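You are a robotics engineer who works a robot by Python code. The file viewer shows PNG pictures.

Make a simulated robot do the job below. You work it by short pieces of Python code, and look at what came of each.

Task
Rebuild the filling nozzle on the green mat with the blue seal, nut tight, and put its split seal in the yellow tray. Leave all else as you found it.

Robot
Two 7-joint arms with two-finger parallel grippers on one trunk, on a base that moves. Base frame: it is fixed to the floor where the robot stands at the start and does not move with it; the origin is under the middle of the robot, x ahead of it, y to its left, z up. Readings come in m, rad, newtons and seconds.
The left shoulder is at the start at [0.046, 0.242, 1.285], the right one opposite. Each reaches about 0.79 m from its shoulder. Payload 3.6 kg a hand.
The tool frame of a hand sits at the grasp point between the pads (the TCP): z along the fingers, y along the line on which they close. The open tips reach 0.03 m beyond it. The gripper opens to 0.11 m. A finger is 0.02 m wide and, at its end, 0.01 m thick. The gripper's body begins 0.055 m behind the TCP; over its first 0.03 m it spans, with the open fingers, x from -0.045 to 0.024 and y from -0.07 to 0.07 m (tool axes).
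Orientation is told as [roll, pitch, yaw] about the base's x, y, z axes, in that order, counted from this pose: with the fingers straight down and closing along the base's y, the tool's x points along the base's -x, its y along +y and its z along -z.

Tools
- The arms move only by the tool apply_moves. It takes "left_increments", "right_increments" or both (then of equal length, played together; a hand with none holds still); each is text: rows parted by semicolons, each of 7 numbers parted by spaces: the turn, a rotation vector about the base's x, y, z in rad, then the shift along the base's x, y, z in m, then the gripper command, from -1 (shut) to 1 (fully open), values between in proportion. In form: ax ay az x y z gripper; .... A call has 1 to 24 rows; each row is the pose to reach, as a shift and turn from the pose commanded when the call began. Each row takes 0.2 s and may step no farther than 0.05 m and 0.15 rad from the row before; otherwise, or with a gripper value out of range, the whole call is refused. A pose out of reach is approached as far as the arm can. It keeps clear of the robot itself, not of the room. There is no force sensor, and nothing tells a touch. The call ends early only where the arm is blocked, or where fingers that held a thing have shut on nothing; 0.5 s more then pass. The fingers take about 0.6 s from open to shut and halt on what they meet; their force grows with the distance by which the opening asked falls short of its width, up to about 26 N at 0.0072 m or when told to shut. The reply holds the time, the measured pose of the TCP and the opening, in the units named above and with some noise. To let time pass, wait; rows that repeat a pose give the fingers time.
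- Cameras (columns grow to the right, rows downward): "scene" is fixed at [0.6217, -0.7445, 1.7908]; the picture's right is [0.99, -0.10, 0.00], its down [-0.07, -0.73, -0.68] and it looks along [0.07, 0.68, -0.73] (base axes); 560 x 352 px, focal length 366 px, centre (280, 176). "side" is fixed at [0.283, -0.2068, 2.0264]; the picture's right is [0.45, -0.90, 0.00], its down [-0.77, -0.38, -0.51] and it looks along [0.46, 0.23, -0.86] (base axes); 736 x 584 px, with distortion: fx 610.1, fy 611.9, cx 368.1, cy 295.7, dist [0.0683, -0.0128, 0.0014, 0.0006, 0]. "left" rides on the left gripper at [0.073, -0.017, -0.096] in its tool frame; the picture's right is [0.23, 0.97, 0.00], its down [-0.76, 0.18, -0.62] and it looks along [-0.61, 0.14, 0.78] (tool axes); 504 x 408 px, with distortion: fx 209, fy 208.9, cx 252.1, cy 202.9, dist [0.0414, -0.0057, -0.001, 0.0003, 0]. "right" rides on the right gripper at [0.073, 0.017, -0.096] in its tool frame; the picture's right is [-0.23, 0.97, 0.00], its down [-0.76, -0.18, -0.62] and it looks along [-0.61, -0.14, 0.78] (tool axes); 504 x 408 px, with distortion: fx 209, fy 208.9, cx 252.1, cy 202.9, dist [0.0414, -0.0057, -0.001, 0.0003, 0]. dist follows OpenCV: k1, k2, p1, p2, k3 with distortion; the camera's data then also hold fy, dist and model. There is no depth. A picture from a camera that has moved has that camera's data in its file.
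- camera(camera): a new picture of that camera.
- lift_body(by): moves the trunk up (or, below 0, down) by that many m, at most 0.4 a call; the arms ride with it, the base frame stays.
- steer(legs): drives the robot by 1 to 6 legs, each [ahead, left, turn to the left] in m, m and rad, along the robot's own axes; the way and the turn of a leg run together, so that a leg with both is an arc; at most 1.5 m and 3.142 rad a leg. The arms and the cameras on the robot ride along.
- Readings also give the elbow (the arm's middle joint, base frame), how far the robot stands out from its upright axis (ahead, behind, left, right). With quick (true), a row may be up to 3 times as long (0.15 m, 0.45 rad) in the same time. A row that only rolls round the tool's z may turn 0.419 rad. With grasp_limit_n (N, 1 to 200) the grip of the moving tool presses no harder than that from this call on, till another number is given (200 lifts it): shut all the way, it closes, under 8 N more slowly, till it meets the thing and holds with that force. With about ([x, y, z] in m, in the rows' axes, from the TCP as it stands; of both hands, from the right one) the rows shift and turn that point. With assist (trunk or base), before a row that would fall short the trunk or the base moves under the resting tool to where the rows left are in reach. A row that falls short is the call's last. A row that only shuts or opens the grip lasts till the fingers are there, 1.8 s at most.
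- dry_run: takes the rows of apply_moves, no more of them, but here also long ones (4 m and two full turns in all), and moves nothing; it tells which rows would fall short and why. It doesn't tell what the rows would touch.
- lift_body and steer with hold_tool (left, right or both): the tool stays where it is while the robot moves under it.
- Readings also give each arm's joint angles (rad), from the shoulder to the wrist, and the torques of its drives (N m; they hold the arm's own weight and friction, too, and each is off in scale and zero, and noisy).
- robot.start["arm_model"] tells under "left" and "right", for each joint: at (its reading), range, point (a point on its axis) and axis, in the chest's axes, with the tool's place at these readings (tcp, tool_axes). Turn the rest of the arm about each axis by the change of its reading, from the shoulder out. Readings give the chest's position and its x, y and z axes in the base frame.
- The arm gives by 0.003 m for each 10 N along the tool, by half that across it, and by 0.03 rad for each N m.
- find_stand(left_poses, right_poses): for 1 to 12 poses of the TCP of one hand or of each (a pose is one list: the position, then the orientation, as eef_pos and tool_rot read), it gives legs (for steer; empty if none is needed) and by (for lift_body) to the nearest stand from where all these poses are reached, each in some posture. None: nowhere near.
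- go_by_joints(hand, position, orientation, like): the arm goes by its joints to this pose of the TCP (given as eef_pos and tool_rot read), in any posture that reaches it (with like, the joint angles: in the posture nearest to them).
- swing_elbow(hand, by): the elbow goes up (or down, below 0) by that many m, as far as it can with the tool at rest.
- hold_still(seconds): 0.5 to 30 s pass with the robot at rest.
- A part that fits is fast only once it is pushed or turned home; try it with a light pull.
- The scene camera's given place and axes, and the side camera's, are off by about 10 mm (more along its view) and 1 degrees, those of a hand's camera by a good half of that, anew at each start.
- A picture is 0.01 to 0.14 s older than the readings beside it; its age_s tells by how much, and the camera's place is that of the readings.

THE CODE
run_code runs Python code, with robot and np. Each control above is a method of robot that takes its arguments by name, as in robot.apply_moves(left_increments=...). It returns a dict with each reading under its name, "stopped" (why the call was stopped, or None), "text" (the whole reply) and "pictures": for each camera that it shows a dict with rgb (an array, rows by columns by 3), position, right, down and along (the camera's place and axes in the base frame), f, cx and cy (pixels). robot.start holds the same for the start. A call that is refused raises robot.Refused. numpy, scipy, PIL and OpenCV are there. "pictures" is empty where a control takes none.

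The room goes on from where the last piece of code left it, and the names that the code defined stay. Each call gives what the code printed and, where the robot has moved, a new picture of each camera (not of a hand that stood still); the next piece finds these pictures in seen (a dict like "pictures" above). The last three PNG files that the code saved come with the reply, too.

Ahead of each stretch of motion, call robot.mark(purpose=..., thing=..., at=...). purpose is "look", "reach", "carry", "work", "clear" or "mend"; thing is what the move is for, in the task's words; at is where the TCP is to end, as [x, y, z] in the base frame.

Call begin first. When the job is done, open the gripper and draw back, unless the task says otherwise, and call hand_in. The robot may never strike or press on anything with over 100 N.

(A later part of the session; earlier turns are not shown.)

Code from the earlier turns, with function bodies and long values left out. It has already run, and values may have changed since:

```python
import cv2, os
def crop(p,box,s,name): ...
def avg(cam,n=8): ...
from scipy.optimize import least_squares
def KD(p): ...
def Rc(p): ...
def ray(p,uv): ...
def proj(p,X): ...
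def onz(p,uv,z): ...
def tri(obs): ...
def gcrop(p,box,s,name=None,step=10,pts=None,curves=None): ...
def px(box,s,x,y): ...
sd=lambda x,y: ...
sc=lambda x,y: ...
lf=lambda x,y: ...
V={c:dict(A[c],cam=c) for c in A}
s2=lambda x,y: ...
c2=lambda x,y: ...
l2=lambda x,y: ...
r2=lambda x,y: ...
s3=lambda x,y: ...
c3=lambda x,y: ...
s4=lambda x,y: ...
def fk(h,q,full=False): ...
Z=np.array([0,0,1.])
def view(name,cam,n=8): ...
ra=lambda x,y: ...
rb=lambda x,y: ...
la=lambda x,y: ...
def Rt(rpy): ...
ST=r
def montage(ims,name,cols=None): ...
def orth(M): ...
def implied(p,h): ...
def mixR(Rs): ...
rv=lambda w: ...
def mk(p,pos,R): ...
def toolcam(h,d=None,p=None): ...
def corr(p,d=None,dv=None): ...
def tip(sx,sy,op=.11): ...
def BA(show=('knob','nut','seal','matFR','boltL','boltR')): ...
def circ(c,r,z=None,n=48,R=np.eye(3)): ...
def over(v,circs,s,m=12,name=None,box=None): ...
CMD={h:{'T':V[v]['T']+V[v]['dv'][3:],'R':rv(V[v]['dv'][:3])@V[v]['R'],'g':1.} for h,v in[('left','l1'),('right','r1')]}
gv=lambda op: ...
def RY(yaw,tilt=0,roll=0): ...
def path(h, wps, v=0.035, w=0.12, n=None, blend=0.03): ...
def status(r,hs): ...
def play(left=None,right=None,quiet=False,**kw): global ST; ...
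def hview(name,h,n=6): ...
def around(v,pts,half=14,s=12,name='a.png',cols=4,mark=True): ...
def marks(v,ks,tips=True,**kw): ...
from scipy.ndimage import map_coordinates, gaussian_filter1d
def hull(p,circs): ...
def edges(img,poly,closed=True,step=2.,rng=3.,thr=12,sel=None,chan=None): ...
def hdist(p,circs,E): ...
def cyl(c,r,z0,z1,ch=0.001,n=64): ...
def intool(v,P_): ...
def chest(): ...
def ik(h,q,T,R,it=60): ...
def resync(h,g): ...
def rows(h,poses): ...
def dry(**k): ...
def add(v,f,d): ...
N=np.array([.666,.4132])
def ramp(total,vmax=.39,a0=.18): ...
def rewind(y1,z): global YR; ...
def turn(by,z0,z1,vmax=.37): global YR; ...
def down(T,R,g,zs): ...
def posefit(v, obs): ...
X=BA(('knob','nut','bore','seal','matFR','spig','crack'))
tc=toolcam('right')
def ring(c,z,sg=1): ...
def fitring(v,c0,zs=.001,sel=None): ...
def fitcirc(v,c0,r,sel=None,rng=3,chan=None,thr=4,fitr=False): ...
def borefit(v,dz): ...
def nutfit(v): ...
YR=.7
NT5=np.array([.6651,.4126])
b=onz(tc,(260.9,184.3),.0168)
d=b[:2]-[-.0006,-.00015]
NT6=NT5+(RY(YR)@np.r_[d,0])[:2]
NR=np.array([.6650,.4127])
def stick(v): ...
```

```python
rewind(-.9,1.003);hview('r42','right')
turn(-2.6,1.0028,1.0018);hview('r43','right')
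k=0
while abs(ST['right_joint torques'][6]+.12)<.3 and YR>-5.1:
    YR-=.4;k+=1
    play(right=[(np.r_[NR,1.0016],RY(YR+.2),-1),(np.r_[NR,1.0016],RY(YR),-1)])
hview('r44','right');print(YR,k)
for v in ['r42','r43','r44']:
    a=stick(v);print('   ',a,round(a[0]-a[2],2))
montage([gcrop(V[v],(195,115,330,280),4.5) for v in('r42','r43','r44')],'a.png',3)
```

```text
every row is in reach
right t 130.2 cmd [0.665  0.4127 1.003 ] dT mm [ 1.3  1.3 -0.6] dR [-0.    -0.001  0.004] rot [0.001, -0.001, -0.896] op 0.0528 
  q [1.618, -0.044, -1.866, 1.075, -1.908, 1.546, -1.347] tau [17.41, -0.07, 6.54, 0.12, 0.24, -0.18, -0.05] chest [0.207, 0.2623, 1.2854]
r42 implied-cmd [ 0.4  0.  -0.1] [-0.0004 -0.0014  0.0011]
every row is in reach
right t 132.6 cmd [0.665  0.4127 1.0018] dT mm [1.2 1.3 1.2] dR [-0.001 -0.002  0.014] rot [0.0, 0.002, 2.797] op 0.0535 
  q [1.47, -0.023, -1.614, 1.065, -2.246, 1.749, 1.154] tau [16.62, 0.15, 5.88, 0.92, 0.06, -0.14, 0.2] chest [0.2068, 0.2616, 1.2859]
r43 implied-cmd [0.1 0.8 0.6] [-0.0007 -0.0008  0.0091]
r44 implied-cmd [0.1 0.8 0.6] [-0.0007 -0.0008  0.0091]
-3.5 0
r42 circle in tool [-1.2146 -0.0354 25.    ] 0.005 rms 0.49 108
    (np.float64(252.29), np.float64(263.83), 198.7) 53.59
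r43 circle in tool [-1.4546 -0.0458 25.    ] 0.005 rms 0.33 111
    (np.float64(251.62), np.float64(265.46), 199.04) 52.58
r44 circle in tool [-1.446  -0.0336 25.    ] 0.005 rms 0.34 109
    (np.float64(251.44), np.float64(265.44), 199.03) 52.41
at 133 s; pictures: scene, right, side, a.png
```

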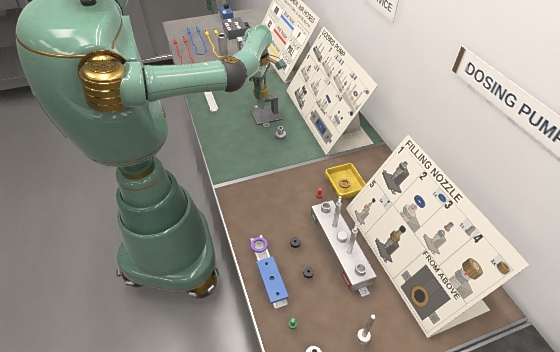

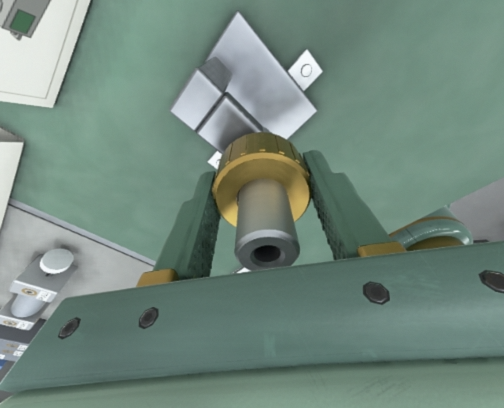

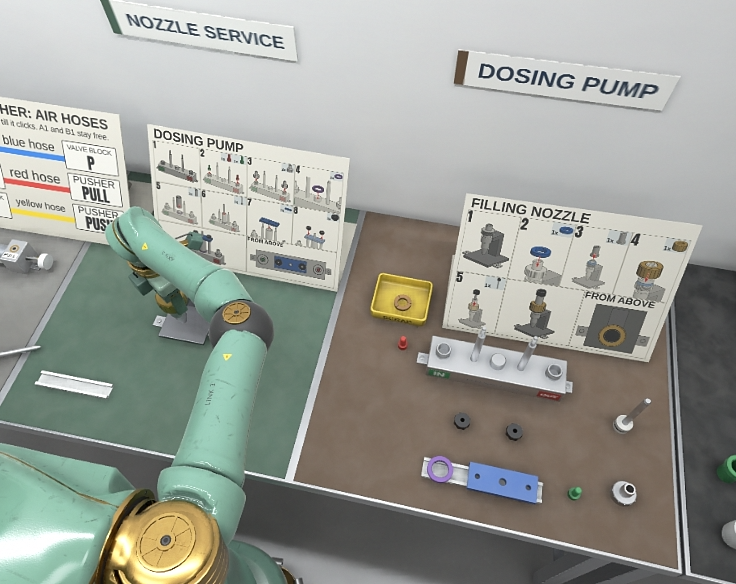

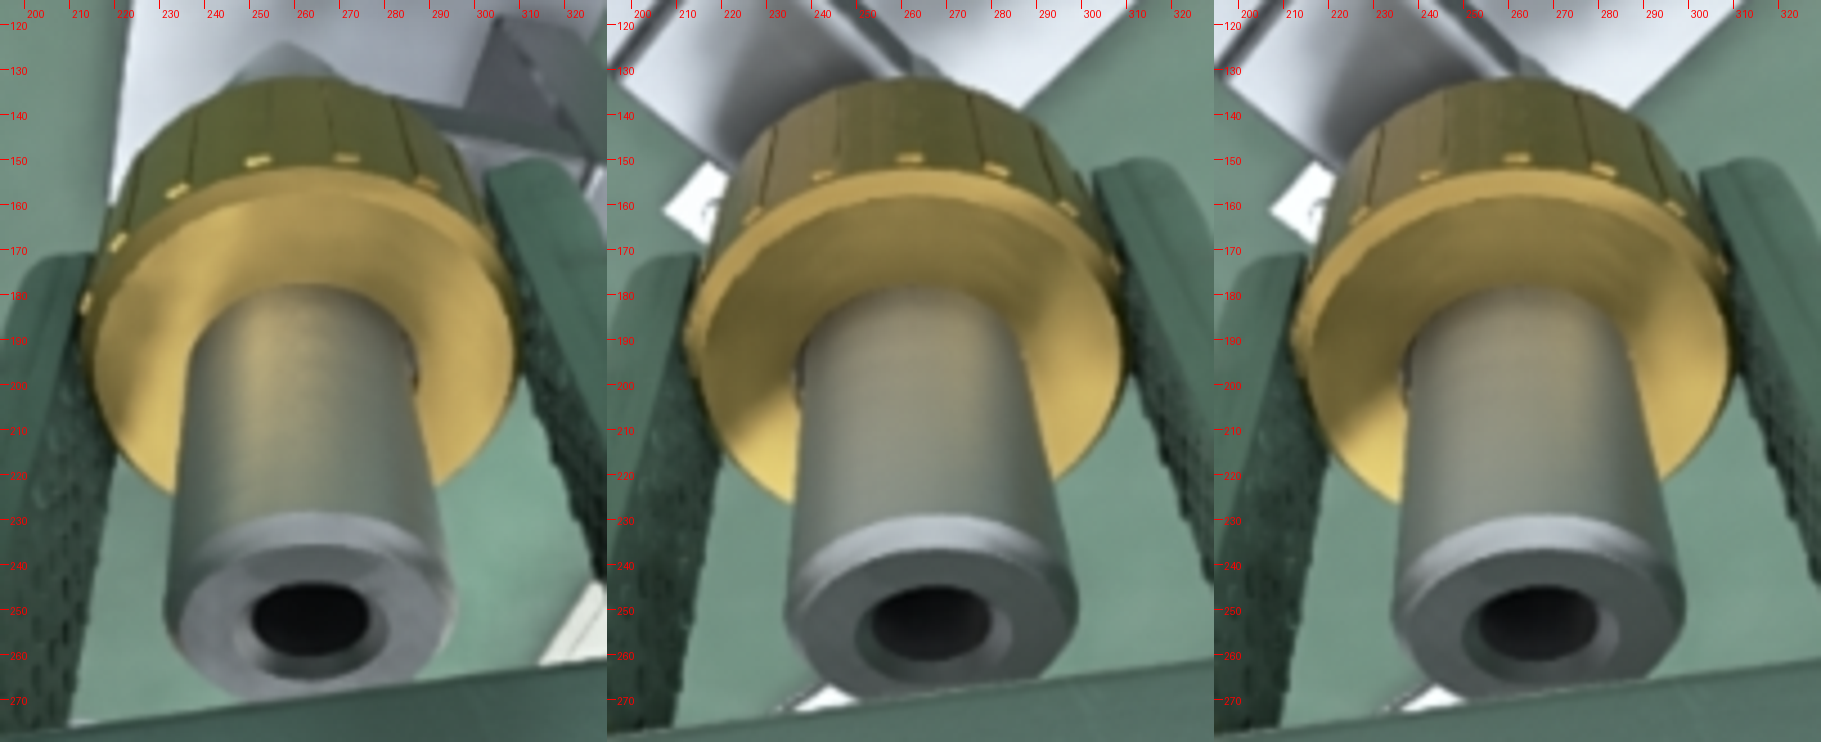

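```python
def ribphase(v):
    x,E=fitcirc(v,[0,0,.005],.025,rng=3,thr=2,sel=lambda q:q[1]<185)
    a=np.linspace(-1.0,1.0,400);g=V[v]['rgb'].astype(float).mean(2);pr=0
    for z in np.linspace(.014,.028,8):
        uv=proj(tc,np.c_[x[0]+.0272*np.cos(a),x[1]+.0272*np.sin(a),0*a+z]);pr=pr+map_coordinates(g,[uv[:,1],uv[:,0]],order=1)
    return a,pr/8
YR-=.15
play(right=[(np.r_[NR,1.0016],RY(YR+.075),-1),(np.r_[NR,1.0016],RY(YR),-1)])
hview('r45','right');V['l6x']=dict(V['l6'],rgb=avg('left')['rgb'])
montage([gcrop(V[v],(205,122,320,185),10) for v in('r44','r45')],'a.png',1)
```

```text
right t 133.4 cmd [0.665  0.4127 1.0016] dT mm [1.6 1.  1.3] dR [0.    0.    0.024] rot [0.0, 0.0, 2.657] op 0.0523 
  q [1.461, -0.023, -1.6, 1.063, -2.265, 1.761, 1.285] tau [16.17, -0.83, 6.52, 0.77, 0.26, -0.07, 0.6] chest [0.207, 0.2613, 1.2859]
r45 implied-cmd [ 1.1 -0.6  1. ] [-0.0009 -0.0007  0.0221]
at 133 s; pictures: scene, right, side, a.png
```

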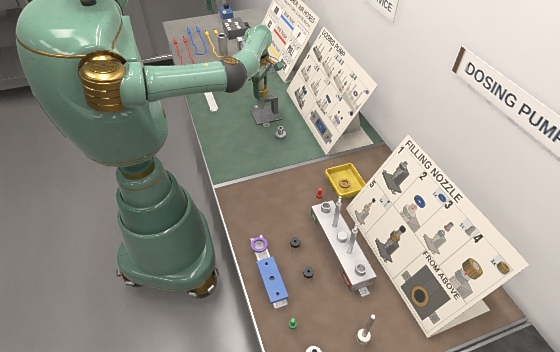

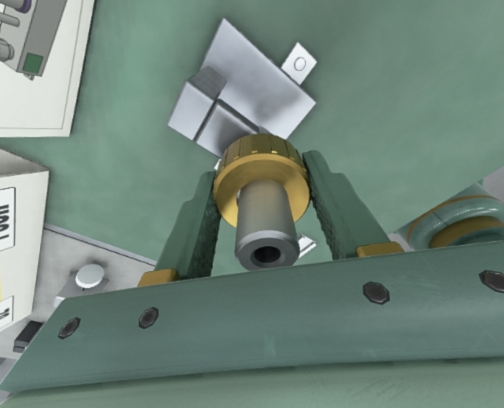

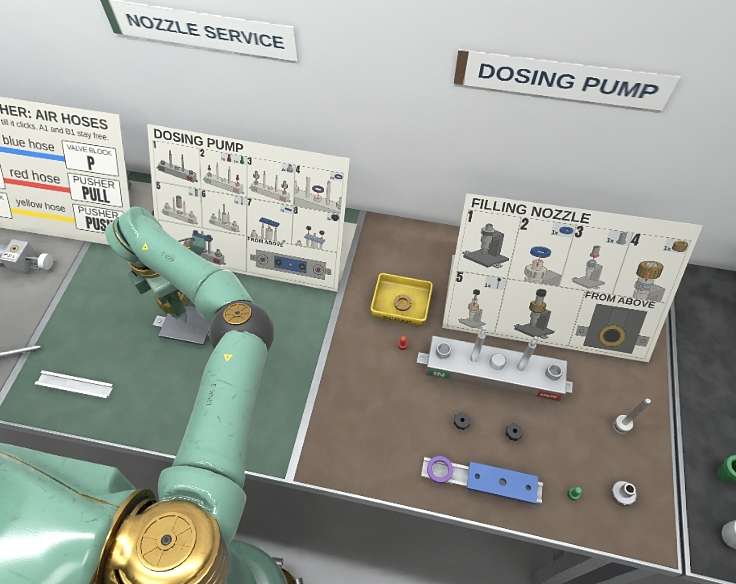

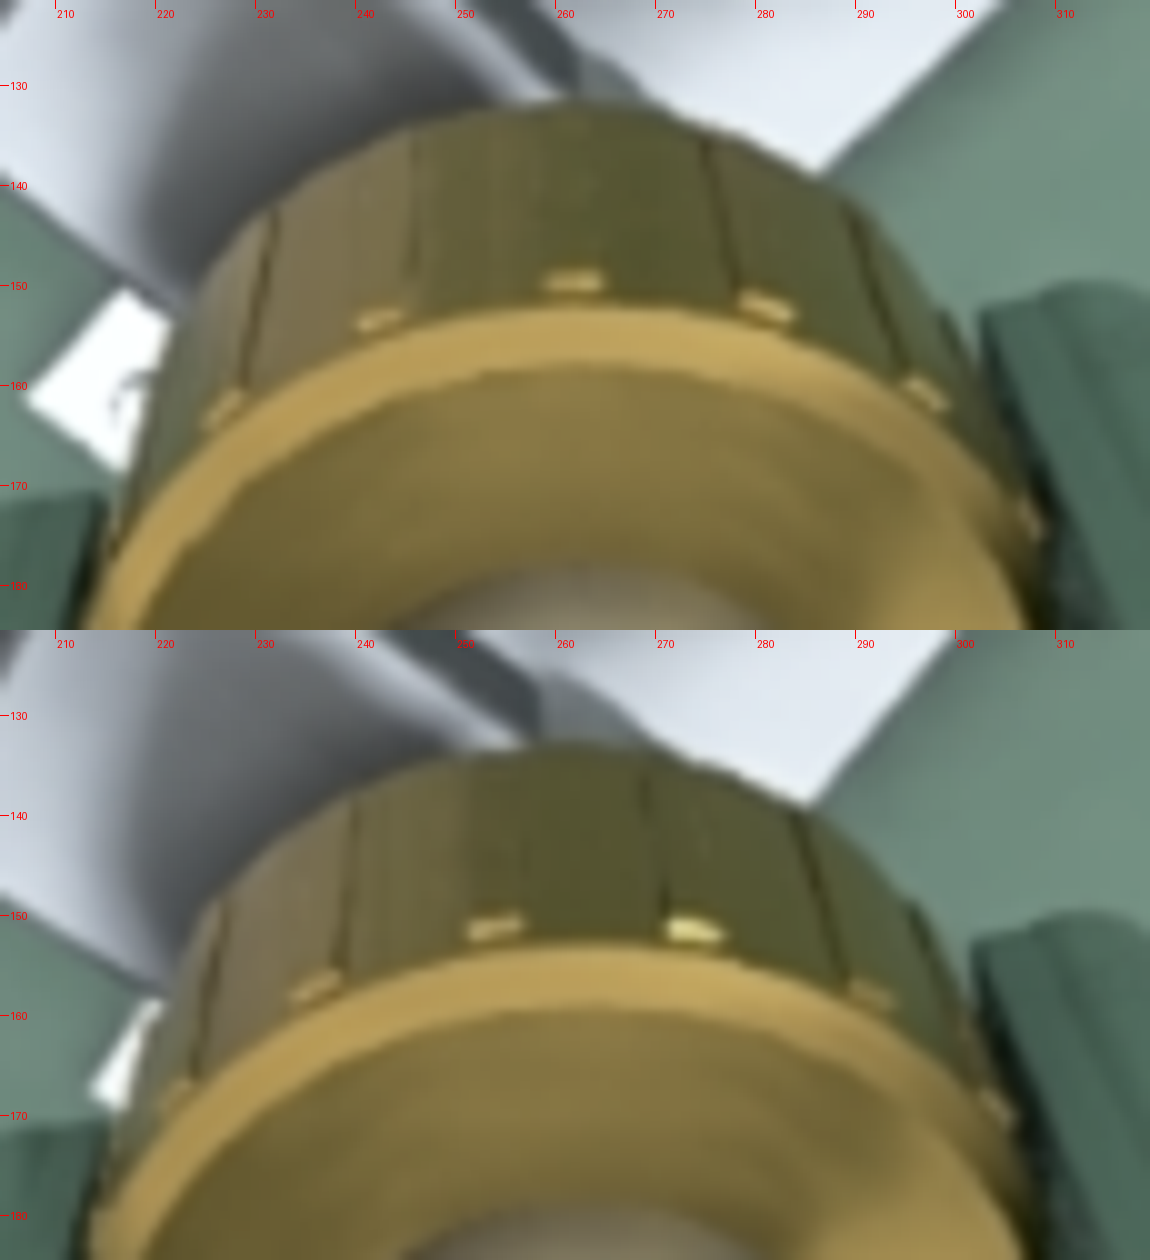

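```python
V['l6x']=dict(V['l6'],rgb=avg('left',16)['rgb'])
p=corr(V['l6'])
cs=[proj(p,circ(N,.025,.9965)),proj(p,circ(N,.027,.969))]
montage([gcrop(V[v],(110,165,170,220),11,curves=cs) for v in('l6','l6x','l6a','l6d')],'a.png',2)
print(proj(p,[[*N,.99],[*N,.991]]))
```

```text
[[135.4197 199.5805]
 [135.1968 199.8903]]
at 133 s; pictures: a.png
```

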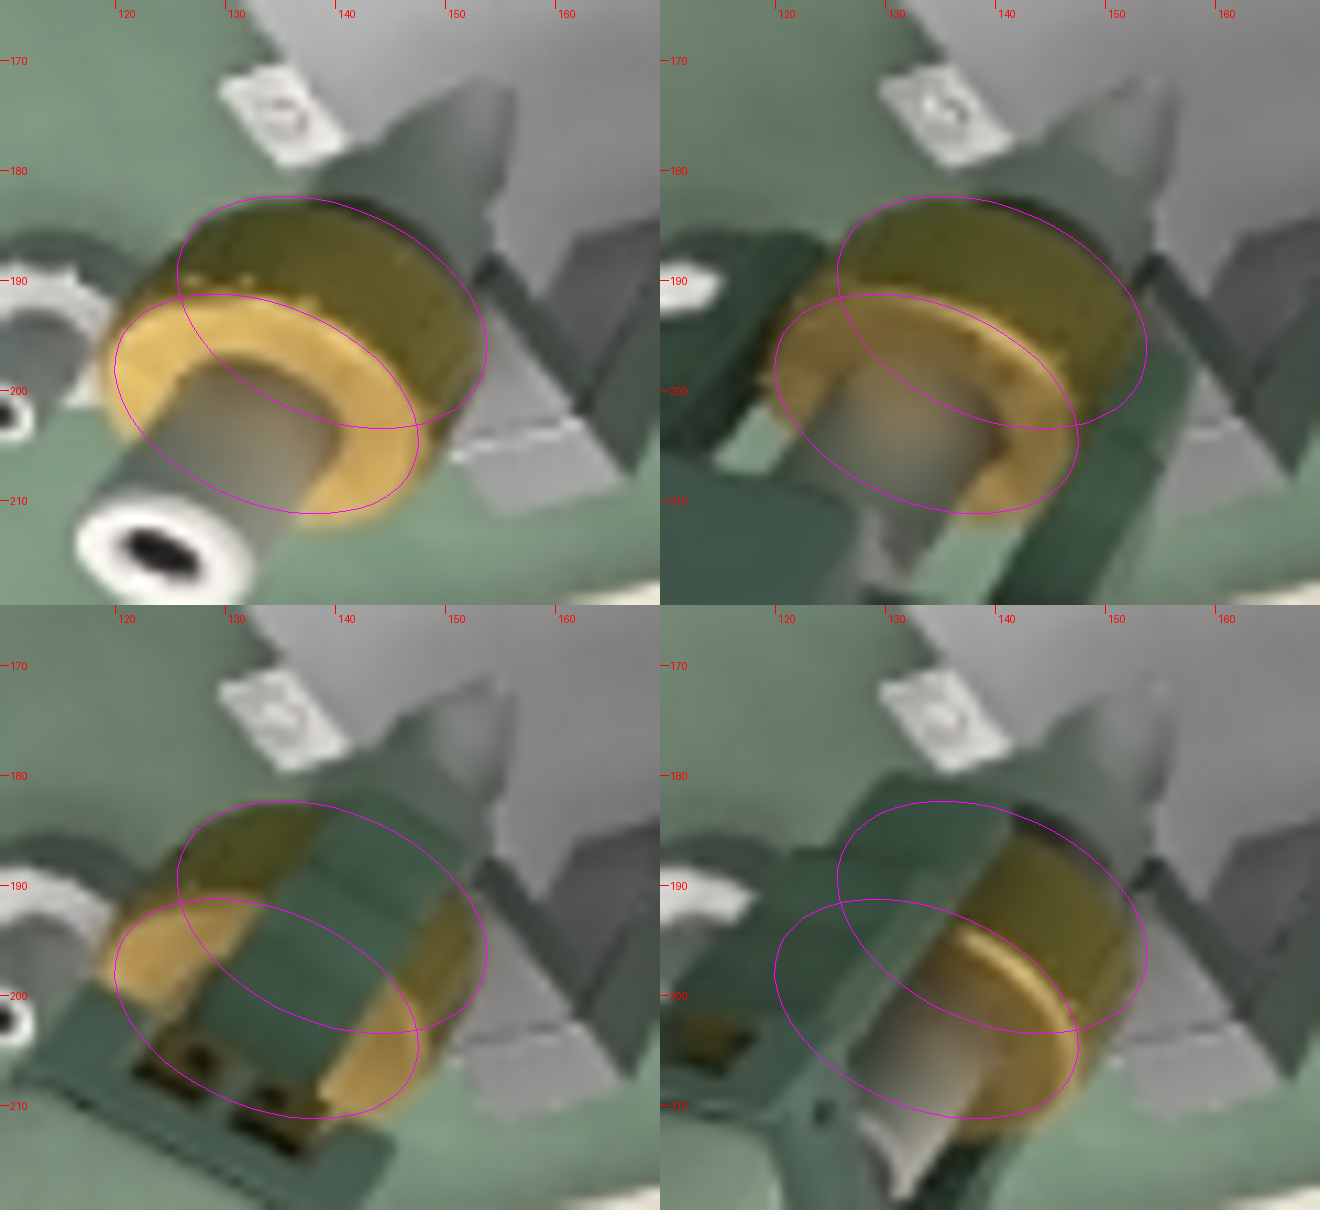

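```python
def tabc(v):
    g=V[v]['rgb'].astype(float); out=[]
    for box in [(140,35,228,90)]:
        s=g[box[1]:box[3],box[0]:box[2],0]; bg=np.median(s); w=np.clip((s-bg-15)/(190-bg-15),0,1)
        ys,xs=np.mgrid[box[1]:box[3],box[0]:box[2]]; out.append([(w*xs).sum()/w.sum(),(w*ys).sum()/w.sum()])
    return np.array(out[0])
def shift(v):
    a=V['l6']['rgb'].astype(np.float32).mean(2);b=V[v]['rgb'].astype(np.float32).mean(2)
    Wm=np.array([[1,0,126],[0,1,146]],np.float32)
    cc,Wm=cv2.findTransformECC(a[146:181,126:192].copy(),b,Wm,cv2.MOTION_TRANSLATION,(3,100,1e-6),None,1);return Wm[:,2]-[126,146]
def nutz(v):
    sh=shift(v);g=V[v]['rgb'].astype(float);ch=(g[:,:,0]-g[:,:,2])
    az=np.arctan2(*(p['position'][:2]-N)[::-1]);out=[]
    for a0,a1 in[(-.6,-.1),(-.1,.4),(.4,.9)]:
        zs=np.arange(.959,.983,.0001);pr=0
        for a in az+np.linspace(a0,a1,15):
            uv=proj(p,np.c_[N[0]+.027*np.cos(a)+0*zs,N[1]+.027*np.sin(a)+0*zs,zs])+sh;pr=pr+map_coordinates(ch,[uv[:,1],uv[:,0]],order=1)
        lo,hi=pr[:30].mean(),pr[-30:].mean();out.append(zs[np.argmax(pr>(lo+hi)/2)])
    return sh,np.array(out)*1000
for v in('l6','l6a','l6b','l6c','l6w','l6x'): print(v,*nutz(v))
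ZM=.8636
nl=lambda x,y:px((230,0),9,x,y)
KN=onz(p,nl(638,186),ZM+.017);TP=onz(p,nl(192,745),ZM+.003);print(KN,TP,np.linalg.norm(KN-TP),np.arctan2(*(TP-KN)[1::-1]))
s=view('tmp','scene');print(tri([(p,nl(638,186)),(corr(s),px((160,10),7,1069-770,428))]),tri([(p,nl(192,745)),(corr(s),px((160,10),7,1191-770,513))]))
pl1=corr(V['l1'])
print('tube',tri([(pl1,px((40,120),3.4,883,237)),(p,(425,89))]),'redhose',onz(pl1,(298,75),.866),'pusher',onz(pl1,(215,195),.89))
gcrop(V['l6x'],(120,0,504,200),3.5,'a.png',step=20,pts=[nl(638,186),nl(192,745)])
```

```text
l6 [0. 0.] [970.8 970.6 971.6]
l6a [ 0.0291 -0.2155] [972.2 976.4 971.4]
l6b [ 0.349 -0.013] [974.1 979.1 972.9]
l6c [-0.1416 -0.2453] [975.7 979.2 974. ]
l6w [ 0.0593 -0.2042] [972.7 959.  971.7]
l6x [ 0.3039 -0.0525] [970.9 970.7 970.6]
[0.4183 0.7376 0.8806] [0.4974 0.6543 0.8666] 0.11572381630451399 -0.8109111613198525
(array([0.4197, 0.7372, 0.8843]), [1.4, 1.4]) (array([0.4977, 0.6545, 0.8695]), [0.7, 0.7])
tube (array([0.5129, 0.9171, 0.9559]), [1.5, 1.5]) redhose [0.3478 0.8132 0.866 ] pusher [0.6589 0.7729 0.89  ]
at 133 s; pictures: a.png
```

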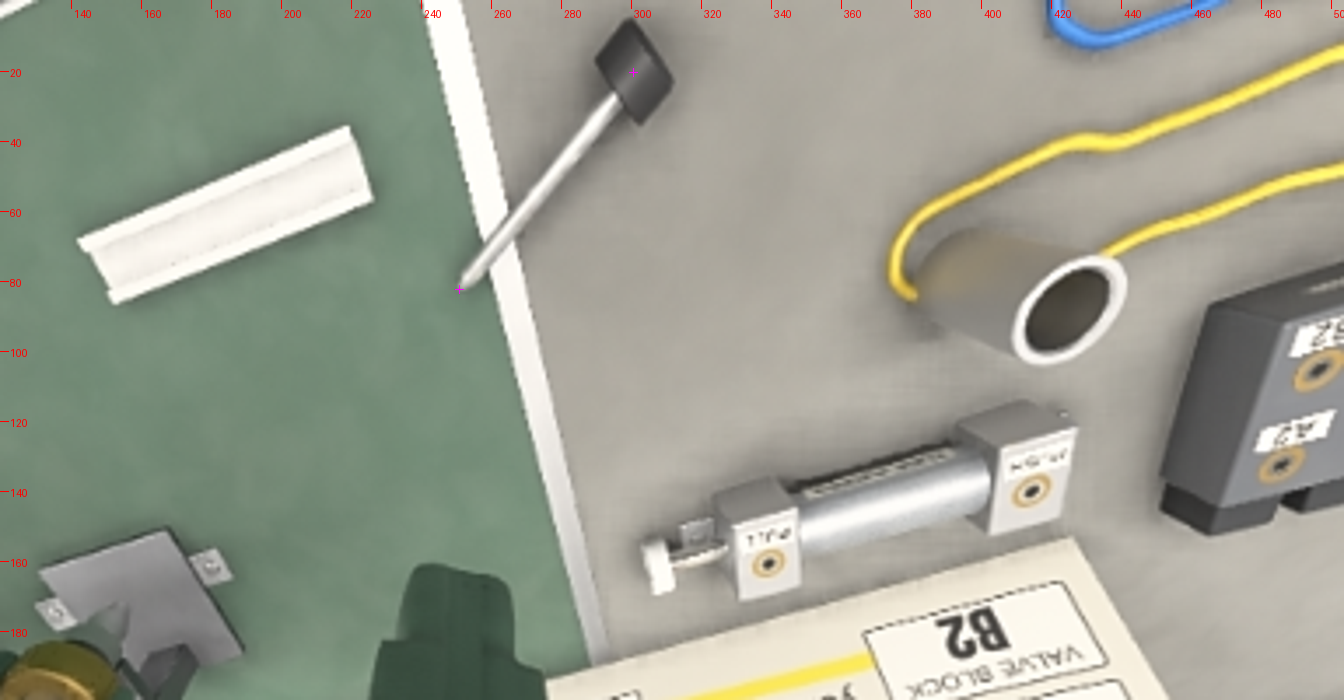

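```python
KN=np.array([.4187,.7375,.881]);AZ=-.811;SL=np.arcsin(.0135/.108)
AX=np.array([np.cos(AZ)*np.cos(SL),np.sin(AZ)*np.cos(SL),-np.sin(SL)])
RG=RY(AZ,.3);KT=np.array([0,0,.019]);TG=KN-RG@KT
axt=RG.T@AX;be=np.arctan2(-axt[0],axt[2]);print(TG,axt,be,(TG+RG@np.array([.01,0,.03]))[2])
for yaw in(-3.45,-3.75,1.5):
    RI=RY(yaw,-be);print(yaw,RI@axt)
    TI=np.r_[N,1.17]-RI@KT
    L=[(TG-RG[:,2]*.05,RG,0),(TG,RG,0),(TG+Z*.08,RG,0)]
    for s in np.linspace(0,1,9)[1:]:
        R=RY(AZ+(yaw-AZ)*s,.3+(-be-.3)*s);K=(KN+Z*.08)*(1-s)+np.r_[N,1.17]*s;K[2]=.96+.21*min(1,s*1.5)
        L.append((K-R@KT,R,0))
    L.append((TI-Z*.125,RI,0))
    dry(left=L,right=[(np.array([.69,.21,1.17]),RY(-4.2),1)])
    q=ST['left_joint angles']
    for T,R,g in L: q,e=ik('left',q,T,R)
    print(q,e)
```

```text
[0.4148 0.7416 0.8992] [-0.9109  0.      0.4126] 1.1454684956268313 0.867536096553005
-3.45 [-0. -0. -1.]
every row is in reach
[ 0.6997  0.5715 -1.0219  2.0839  0.425  -1.0955 -2.0626] 3.3041930597175755e-16
-3.75 [-0. -0. -1.]
every row is in reach
[ 0.5512  0.5261 -0.7176  1.9908  0.9538 -0.9283 -2.8489] 3.37693433147323e-16
1.5 [-0.  0. -1.]
left hand would fall short: row 8, 9, 10, 11, 12 (row 8: joint 5 at its end (1 is at the shoulder); short by 0.052 m and 0.279 rad; another posture of the arm reaches the last pose; with assist the robot looks for a place from which the rows are in reach)
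[ 0.9615  0.2956 -0.6796  1.0821  2.4274 -1.8774  2.344 ] 2.9708198071192126e-16
at 133 s; pictures: scene, side
```

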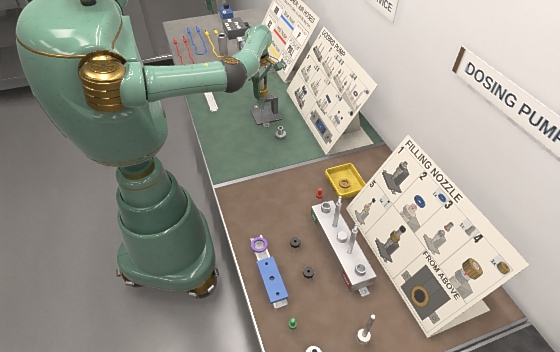

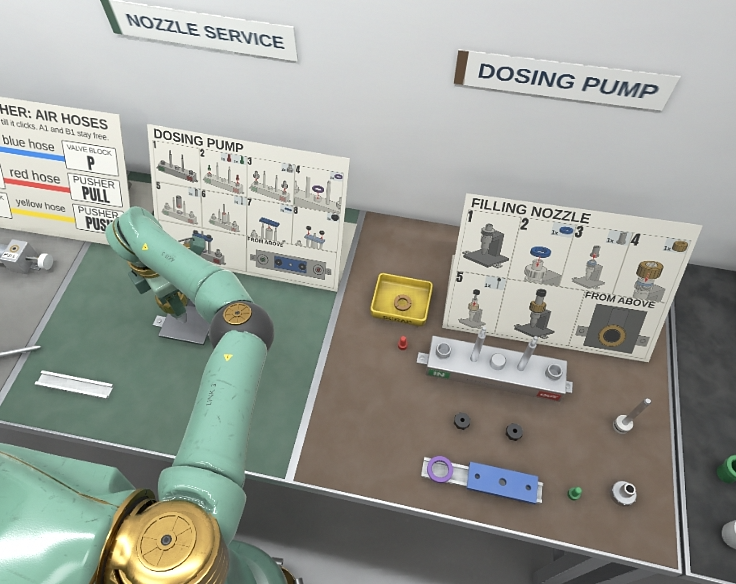

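```python
RP=np.array([.69,.21,1.17])
robot.mark(purpose='clear',thing='nut',at=RP.tolist())
play(right=[(np.r_[NR,1.0022],RY(YR+.015),gv(.072))],quiet=True)
pr=path('right',[(np.r_[NR,1.1],None,gv(.08)),(RP,RY(-4.2),1)],v=.04,blend=.018)
assert dry(right=pr);play(right=pr)
hview('r46','right');V['l6y']=dict(V['l6'],rgb=avg('left',12)['rgb'])
p=corr(V['l6']);print(nutz('l6y'))
robot.mark(purpose='mend',thing="filling nozzle's needle",at=TG.tolist())
pl=path('left',[(TG-RG[:,2]*.1,RG,gv(.06)),(TG-RG[:,2]*.04,None,None)],v=.04)
assert dry(left=pl);play(left=pl)
hview('l7','left')
def frame(ax):
    ax=ax/np.linalg.norm(ax);e=np.cross(ax,[.3,.9,.1]);e/=np.linalg.norm(e);return np.c_[e,np.cross(ax,e),ax]
def knobc(K,ax,r=.0168,h=.0186):
    F=frame(ax);return [circ(K+F[:,2]*t,rr,None,48,F) for t,rr in[(-h/2,r-.001),(-h/2+.001,r),(h/2-.001,r),(h/2,r-.001)]]
def rodc(K,ax,L=.112,r=.0045):
    F=frame(ax);return [circ(K+F[:,2]*t,rr,None,24,F) for t,rr in[(.009,r),(L-.007,r),(L,.0012)]]
def closed(h): return np.vstack([h,h[:1]])
q=corr(V['l7'])
gcrop(V['l7'],(200,110,300,260),7,'a.png',curves=[closed(hull(q,knobc(KN,AX))[0]),closed(hull(q,rodc(KN,AX))[0])])
```

```text
every row is in reach
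right t 136.5 cmd [0.69 0.21 1.17] dT mm [-0.5  2.1  0. ] dR [ 0.003 -0.003  0.004] rot [-0.004, -0.001, 2.087] op 0.1083 
  q [1.744, 0.62, -1.475, 1.662, -2.206, 2.121, 1.625] tau [16.03, 0.58, 6.6, -0.76, 0.02, 0.14, -0.17] chest [0.2071, 0.2621, 1.2859]
r46 implied-cmd [-0.7  1.5 -0.6] [ 0.0031 -0.0032 -0.0002]
(array([-0.0884, -0.0671]), array([970.7, 970.5, 970.8]))
every row is in reach
left t 138.9 cmd [0.4067 0.7501 0.9374] dT mm [-1.  -1.2  0.1] dR [-0.002  0.001  0.   ] rot [-0.002, -0.301, -0.81] op 0.0601 
  q [0.878, 1.557, -1.365, 1.937, 1.831, -0.958, -0.503] tau [4.3, 8.63, 4.48, 1.29, -0.03, 0.36, -0.06] chest [0.2068, 0.2617, 1.2859]
l7 implied-cmd [-0.7  1.4  0.5] [-0.0005 -0.0003  0.0011]
at 139 s; pictures: scene, right, left, side, a.png
```

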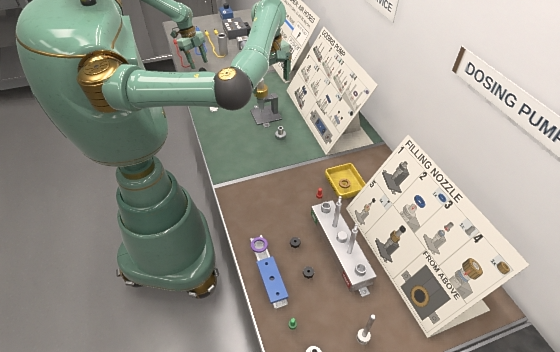

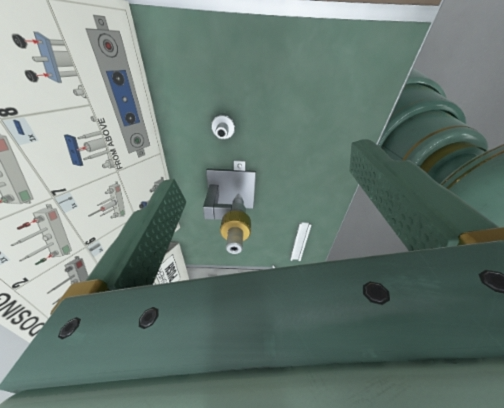

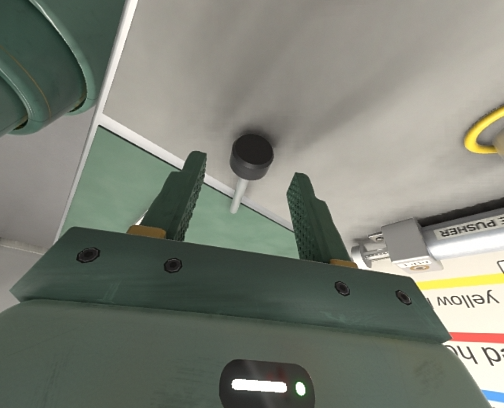

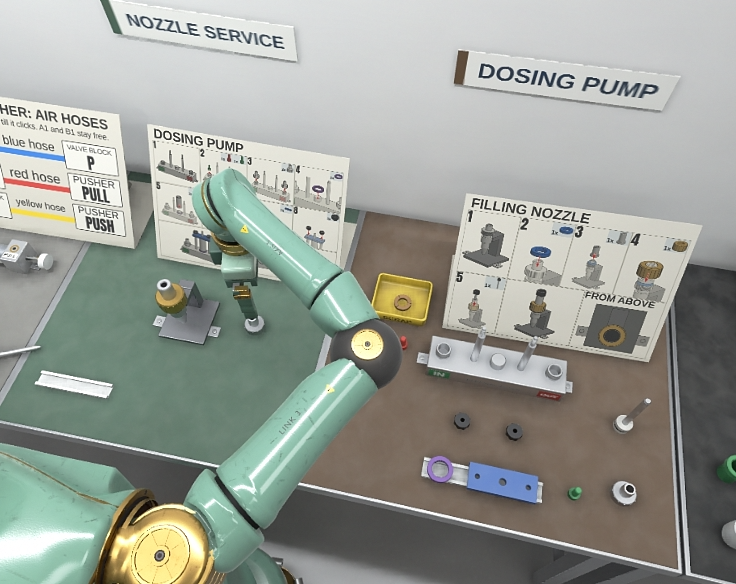

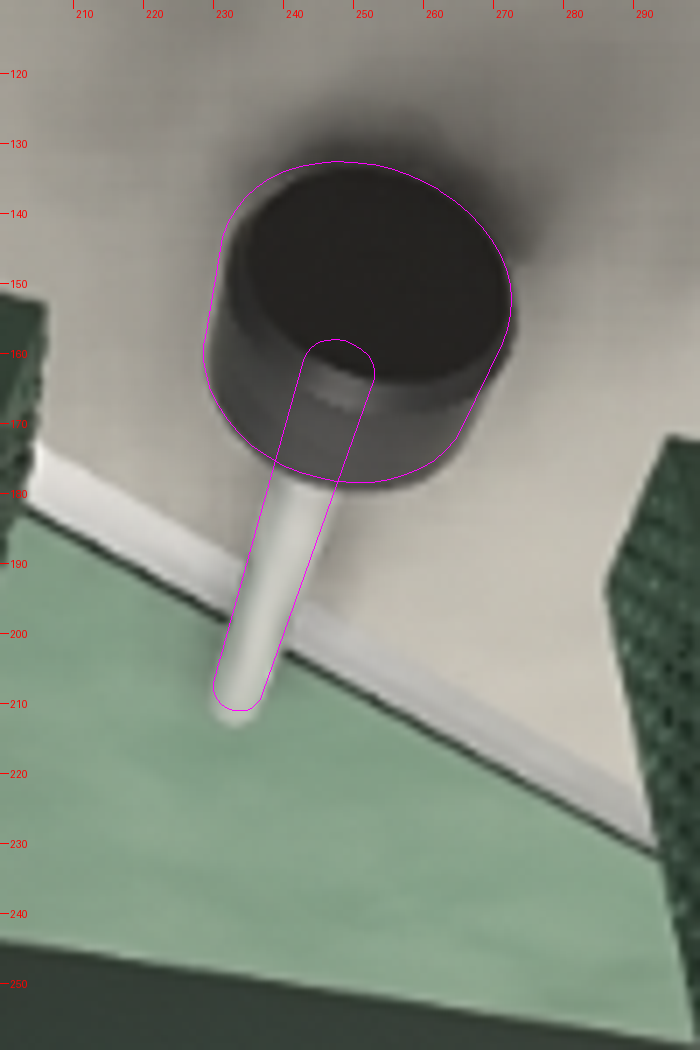

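```python
axv=lambda az,sl:np.array([np.cos(az)*np.cos(sl),np.sin(az)*np.cos(sl),-np.sin(sl)])
def needle_edges(img,q,K,ax,L,rng=2.5):
    kc=knobc(K,ax);rc=rodc(K,ax,L)
    E1=edges(img,hull(q,kc)[0],rng=rng,step=2,thr=8)
    E2=edges(img,hull(q,rc)[0],rng=rng,step=1,thr=6,sel=lambda c:hdist(q,kc,c[None])[0]>3)
    return E1,E2
cams={v:corr(V[v]) for v in('l6','l7')};x=np.r_[KN,AZ,SL,.114]
for it in range(2):
    Es={v:needle_edges(V[v]['rgb'],cams[v],x[:3],axv(*x[3:5]),x[5]) for v in cams}
    x=least_squares(lambda x:np.concatenate([np.r_[hdist(cams[v],knobc(x[:3],axv(*x[3:5])),Es[v][0]),hdist(cams[v],rodc(x[:3],axv(*x[3:5]),x[5]),Es[v][1])] for v in cams]),x,x_scale=[.001]*3+[.01,.01,.001],loss='soft_l1',f_scale=.3).x
print(x);LN=x[5];kt=intool('l7',x[:3]);print(kt)
d=kt-KT; assert np.abs(d-[0,0,.04]).max()<.003
TG2=CMD['left']['T']+RG@d;print(TG2)
play(left=path('left',[(TG2,None,gv(.05))],v=.018)+[(TG2,RG,-1)])
hview('l8','left');assert .03<ST['left_opening']<.036
robot.mark(purpose='mend',thing="filling nozzle's needle",at=(TG2+Z*.07).tolist())
play(left=[(TG2+Z*z,RG,-1) for z in(.005,.018,.038,.058,.07)])
hview('l9','left')
tl=toolcam('left');axt=(V['l7']['R']).T@axv(*x[3:5])
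cs=[closed(hull(tl,knobc(KT,axt))[0]),closed(hull(tl,rodc(KT,axt,LN))[0])]
montage([gcrop(V[v],(200,130,300,260),7,curves=cs) for v in('l8','l9')],'a.png')
```

```text
[ 0.4192  0.7381  0.8824 -0.8166  0.1249  0.1148]
[-0.0008  0.0013  0.0581]
[0.4161 0.7422 0.9002]
left t 141.3 cmd [0.4161 0.7422 0.9002] dT mm [-0.3 -1.3  0. ] dR [-0.004  0.001  0.001] rot [-0.004, -0.302, -0.809] op 0.0329 
  q [0.831, 1.461, -1.388, 1.859, 1.754, -0.89, -0.499] tau [4.17, 8.85, 3.74, 1.0, 0.0, 0.11, -0.1] chest [0.207, 0.2616, 1.2859]
l8 implied-cmd [-0.8 -0.  -0.3] [-0.004   0.0004  0.0005]
left t 142.7 cmd [0.4161 0.7422 0.9702] dT mm [-0.8 -0.5 -0.2] dR [-0.002  0.002  0.002] rot [-0.003, -0.3, -0.808] op 0.0329 
  q [0.908, 1.578, -1.295, 1.993, 1.876, -1.07, -0.419] tau [4.52, 7.67, 4.78, 0.53, 0.27, 0.48, -0.15] chest [0.207, 0.2618, 1.2859]
l9 implied-cmd [-1.9  0.7 -0.5] [-0.0037  0.0029 -0.0004]
at 143 s; pictures: scene, left, side, a.png
```

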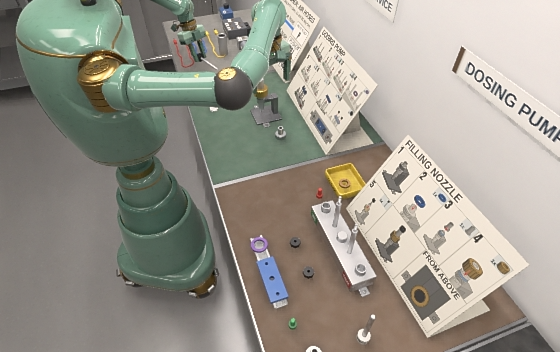

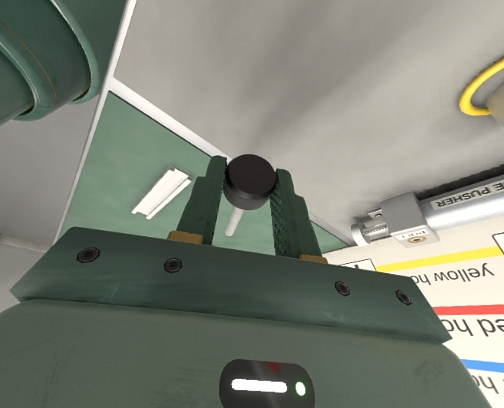

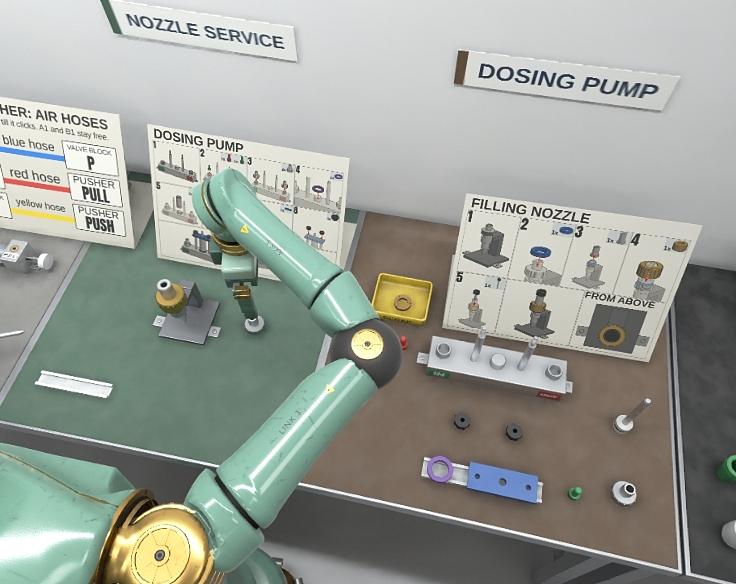

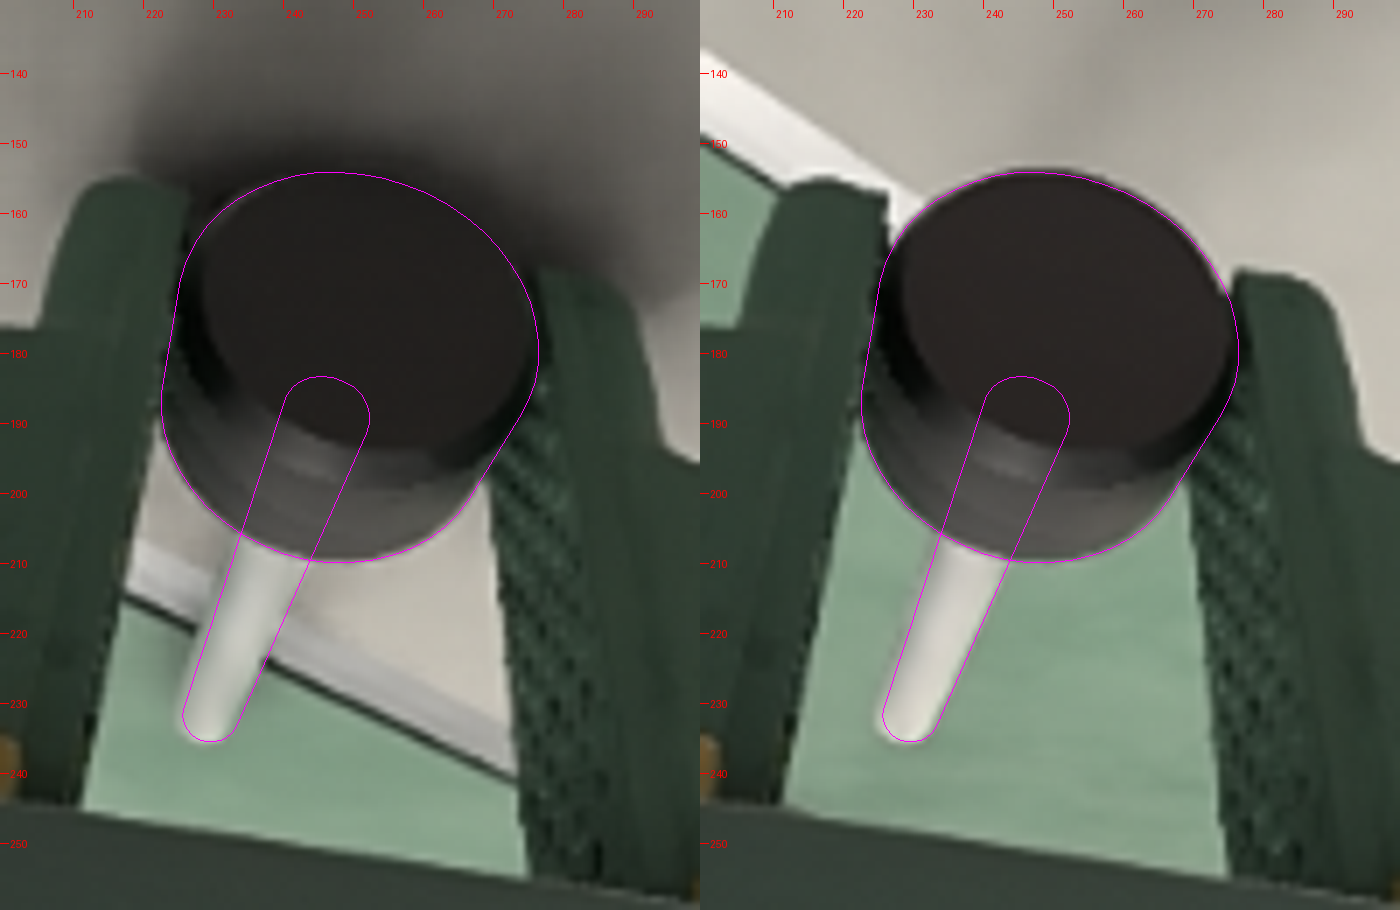

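```python
def needlefit(v,x0):
    x=np.array(x0,float);A_=lambda x:np.array([-np.sin(x[3]),x[4],np.cos(x[3])])
    for it in range(2):
        E=needle_edges(V[v]['rgb'],tl,x[:3],A_(x),LN)
        E1=E[0][(E[0][:,1]<164)|(E[0][:,1]>200)]
        x=least_squares(lambda x:np.r_[hdist(tl,knobc(x[:3],A_(x)),E1),hdist(tl,rodc(x[:3],A_(x),LN),E[1]),(x[2]-.019)/.0002],x,x_scale=[.001]*3+[.01,.01],loss='soft_l1',f_scale=.3).x
    print(v,x);return x,A_(x)
xn,axt=needlefit('l9',[0,0,.019,be,0]);KT2=xn[:3]
YI=-3.45;RI=RY(YI,-xn[3]);a=RI@axt;RI=rv(np.cross(a,-Z))@RI;print(RI@axt)
N=X['spig'][:2].copy();KE_=np.r_[N,1.036+LN+.016];K0=CMD['left']['T']+RG@KT2
n=24;sp=np.ones(n);sp[0]=.5;sp[-2]=.7;sp[-1]=.3;pl=[]
for s in np.cumsum(sp)/sp.sum():
    R=RY(AZ+(YI-AZ)*s,.3+(-xn[3]-.3)*s) if s<.9999 else RI
    e=s*s*(3-2*s);K=K0+(KE_-K0)*e;K[2]=K0[2]+(KE_[2]-K0[2])*np.sin(min(s/.8,1)*np.pi/2)+.012*np.sin(np.pi*s**3)
    pl.append((K-R@KT2,R,-1));tp=K+R@axt*LN
    dn=np.linalg.norm(tp[:2]-N);assert tp[2]>.92 and (dn>.06 or tp[2]>1.048),(s,tp)
assert dry(left=pl)
robot.mark(purpose='carry',thing="filling nozzle's needle",at=(np.r_[N,1.0455]-RI@KT2).tolist())
play(left=pl)
hview('l10','left');V['r46b']=dict(V['r46'],rgb=avg('right')['rgb']);sv=view('tmp','side')
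xn,axt=needlefit('l10',xn)
montage([gcrop(V['l10'],(195,150,290,260),7,pts=proj(corr(V['l10']),X['bore'])),gcrop(V['r46b'],(205,205,265,280),10,pts=proj(corr(V['r46']),[[*N,z] for z in(1.036,1.052,1.08)])),gcrop(sv,(120,230,200,320),8,pts=proj(corr(sv),[[*N,z] for z in(1.036,1.052,1.08,1.12)]))],'a.png')
```

```text
l9 [ 0.0002  0.0001  0.019   1.1503 -0.0124]
[-0.     -0.     -1.0001]
every row is in reach
left t 148.2 cmd [0.6496 0.4182 1.1744] dT mm [-2.2 -0.2 -1. ] dR [ 0.003 -0.005 -0.002] rot [0.02, 1.154, 2.849] op 0.0329 
  q [1.185, 0.656, -1.189, 2.225, 0.784, -1.33, -1.77] tau [9.27, 0.95, 5.14, 2.19, -1.11, 0.37, -0.11] chest [0.2076, 0.2618, 1.2842]
l10 implied-cmd [-2.8  1.2 -1.8] [ 0.0033 -0.0045 -0.0041]
l10 [ 0.0002  0.      0.0189  1.1542 -0.0143]
at 148 s; pictures: scene, left, side, a.png
```

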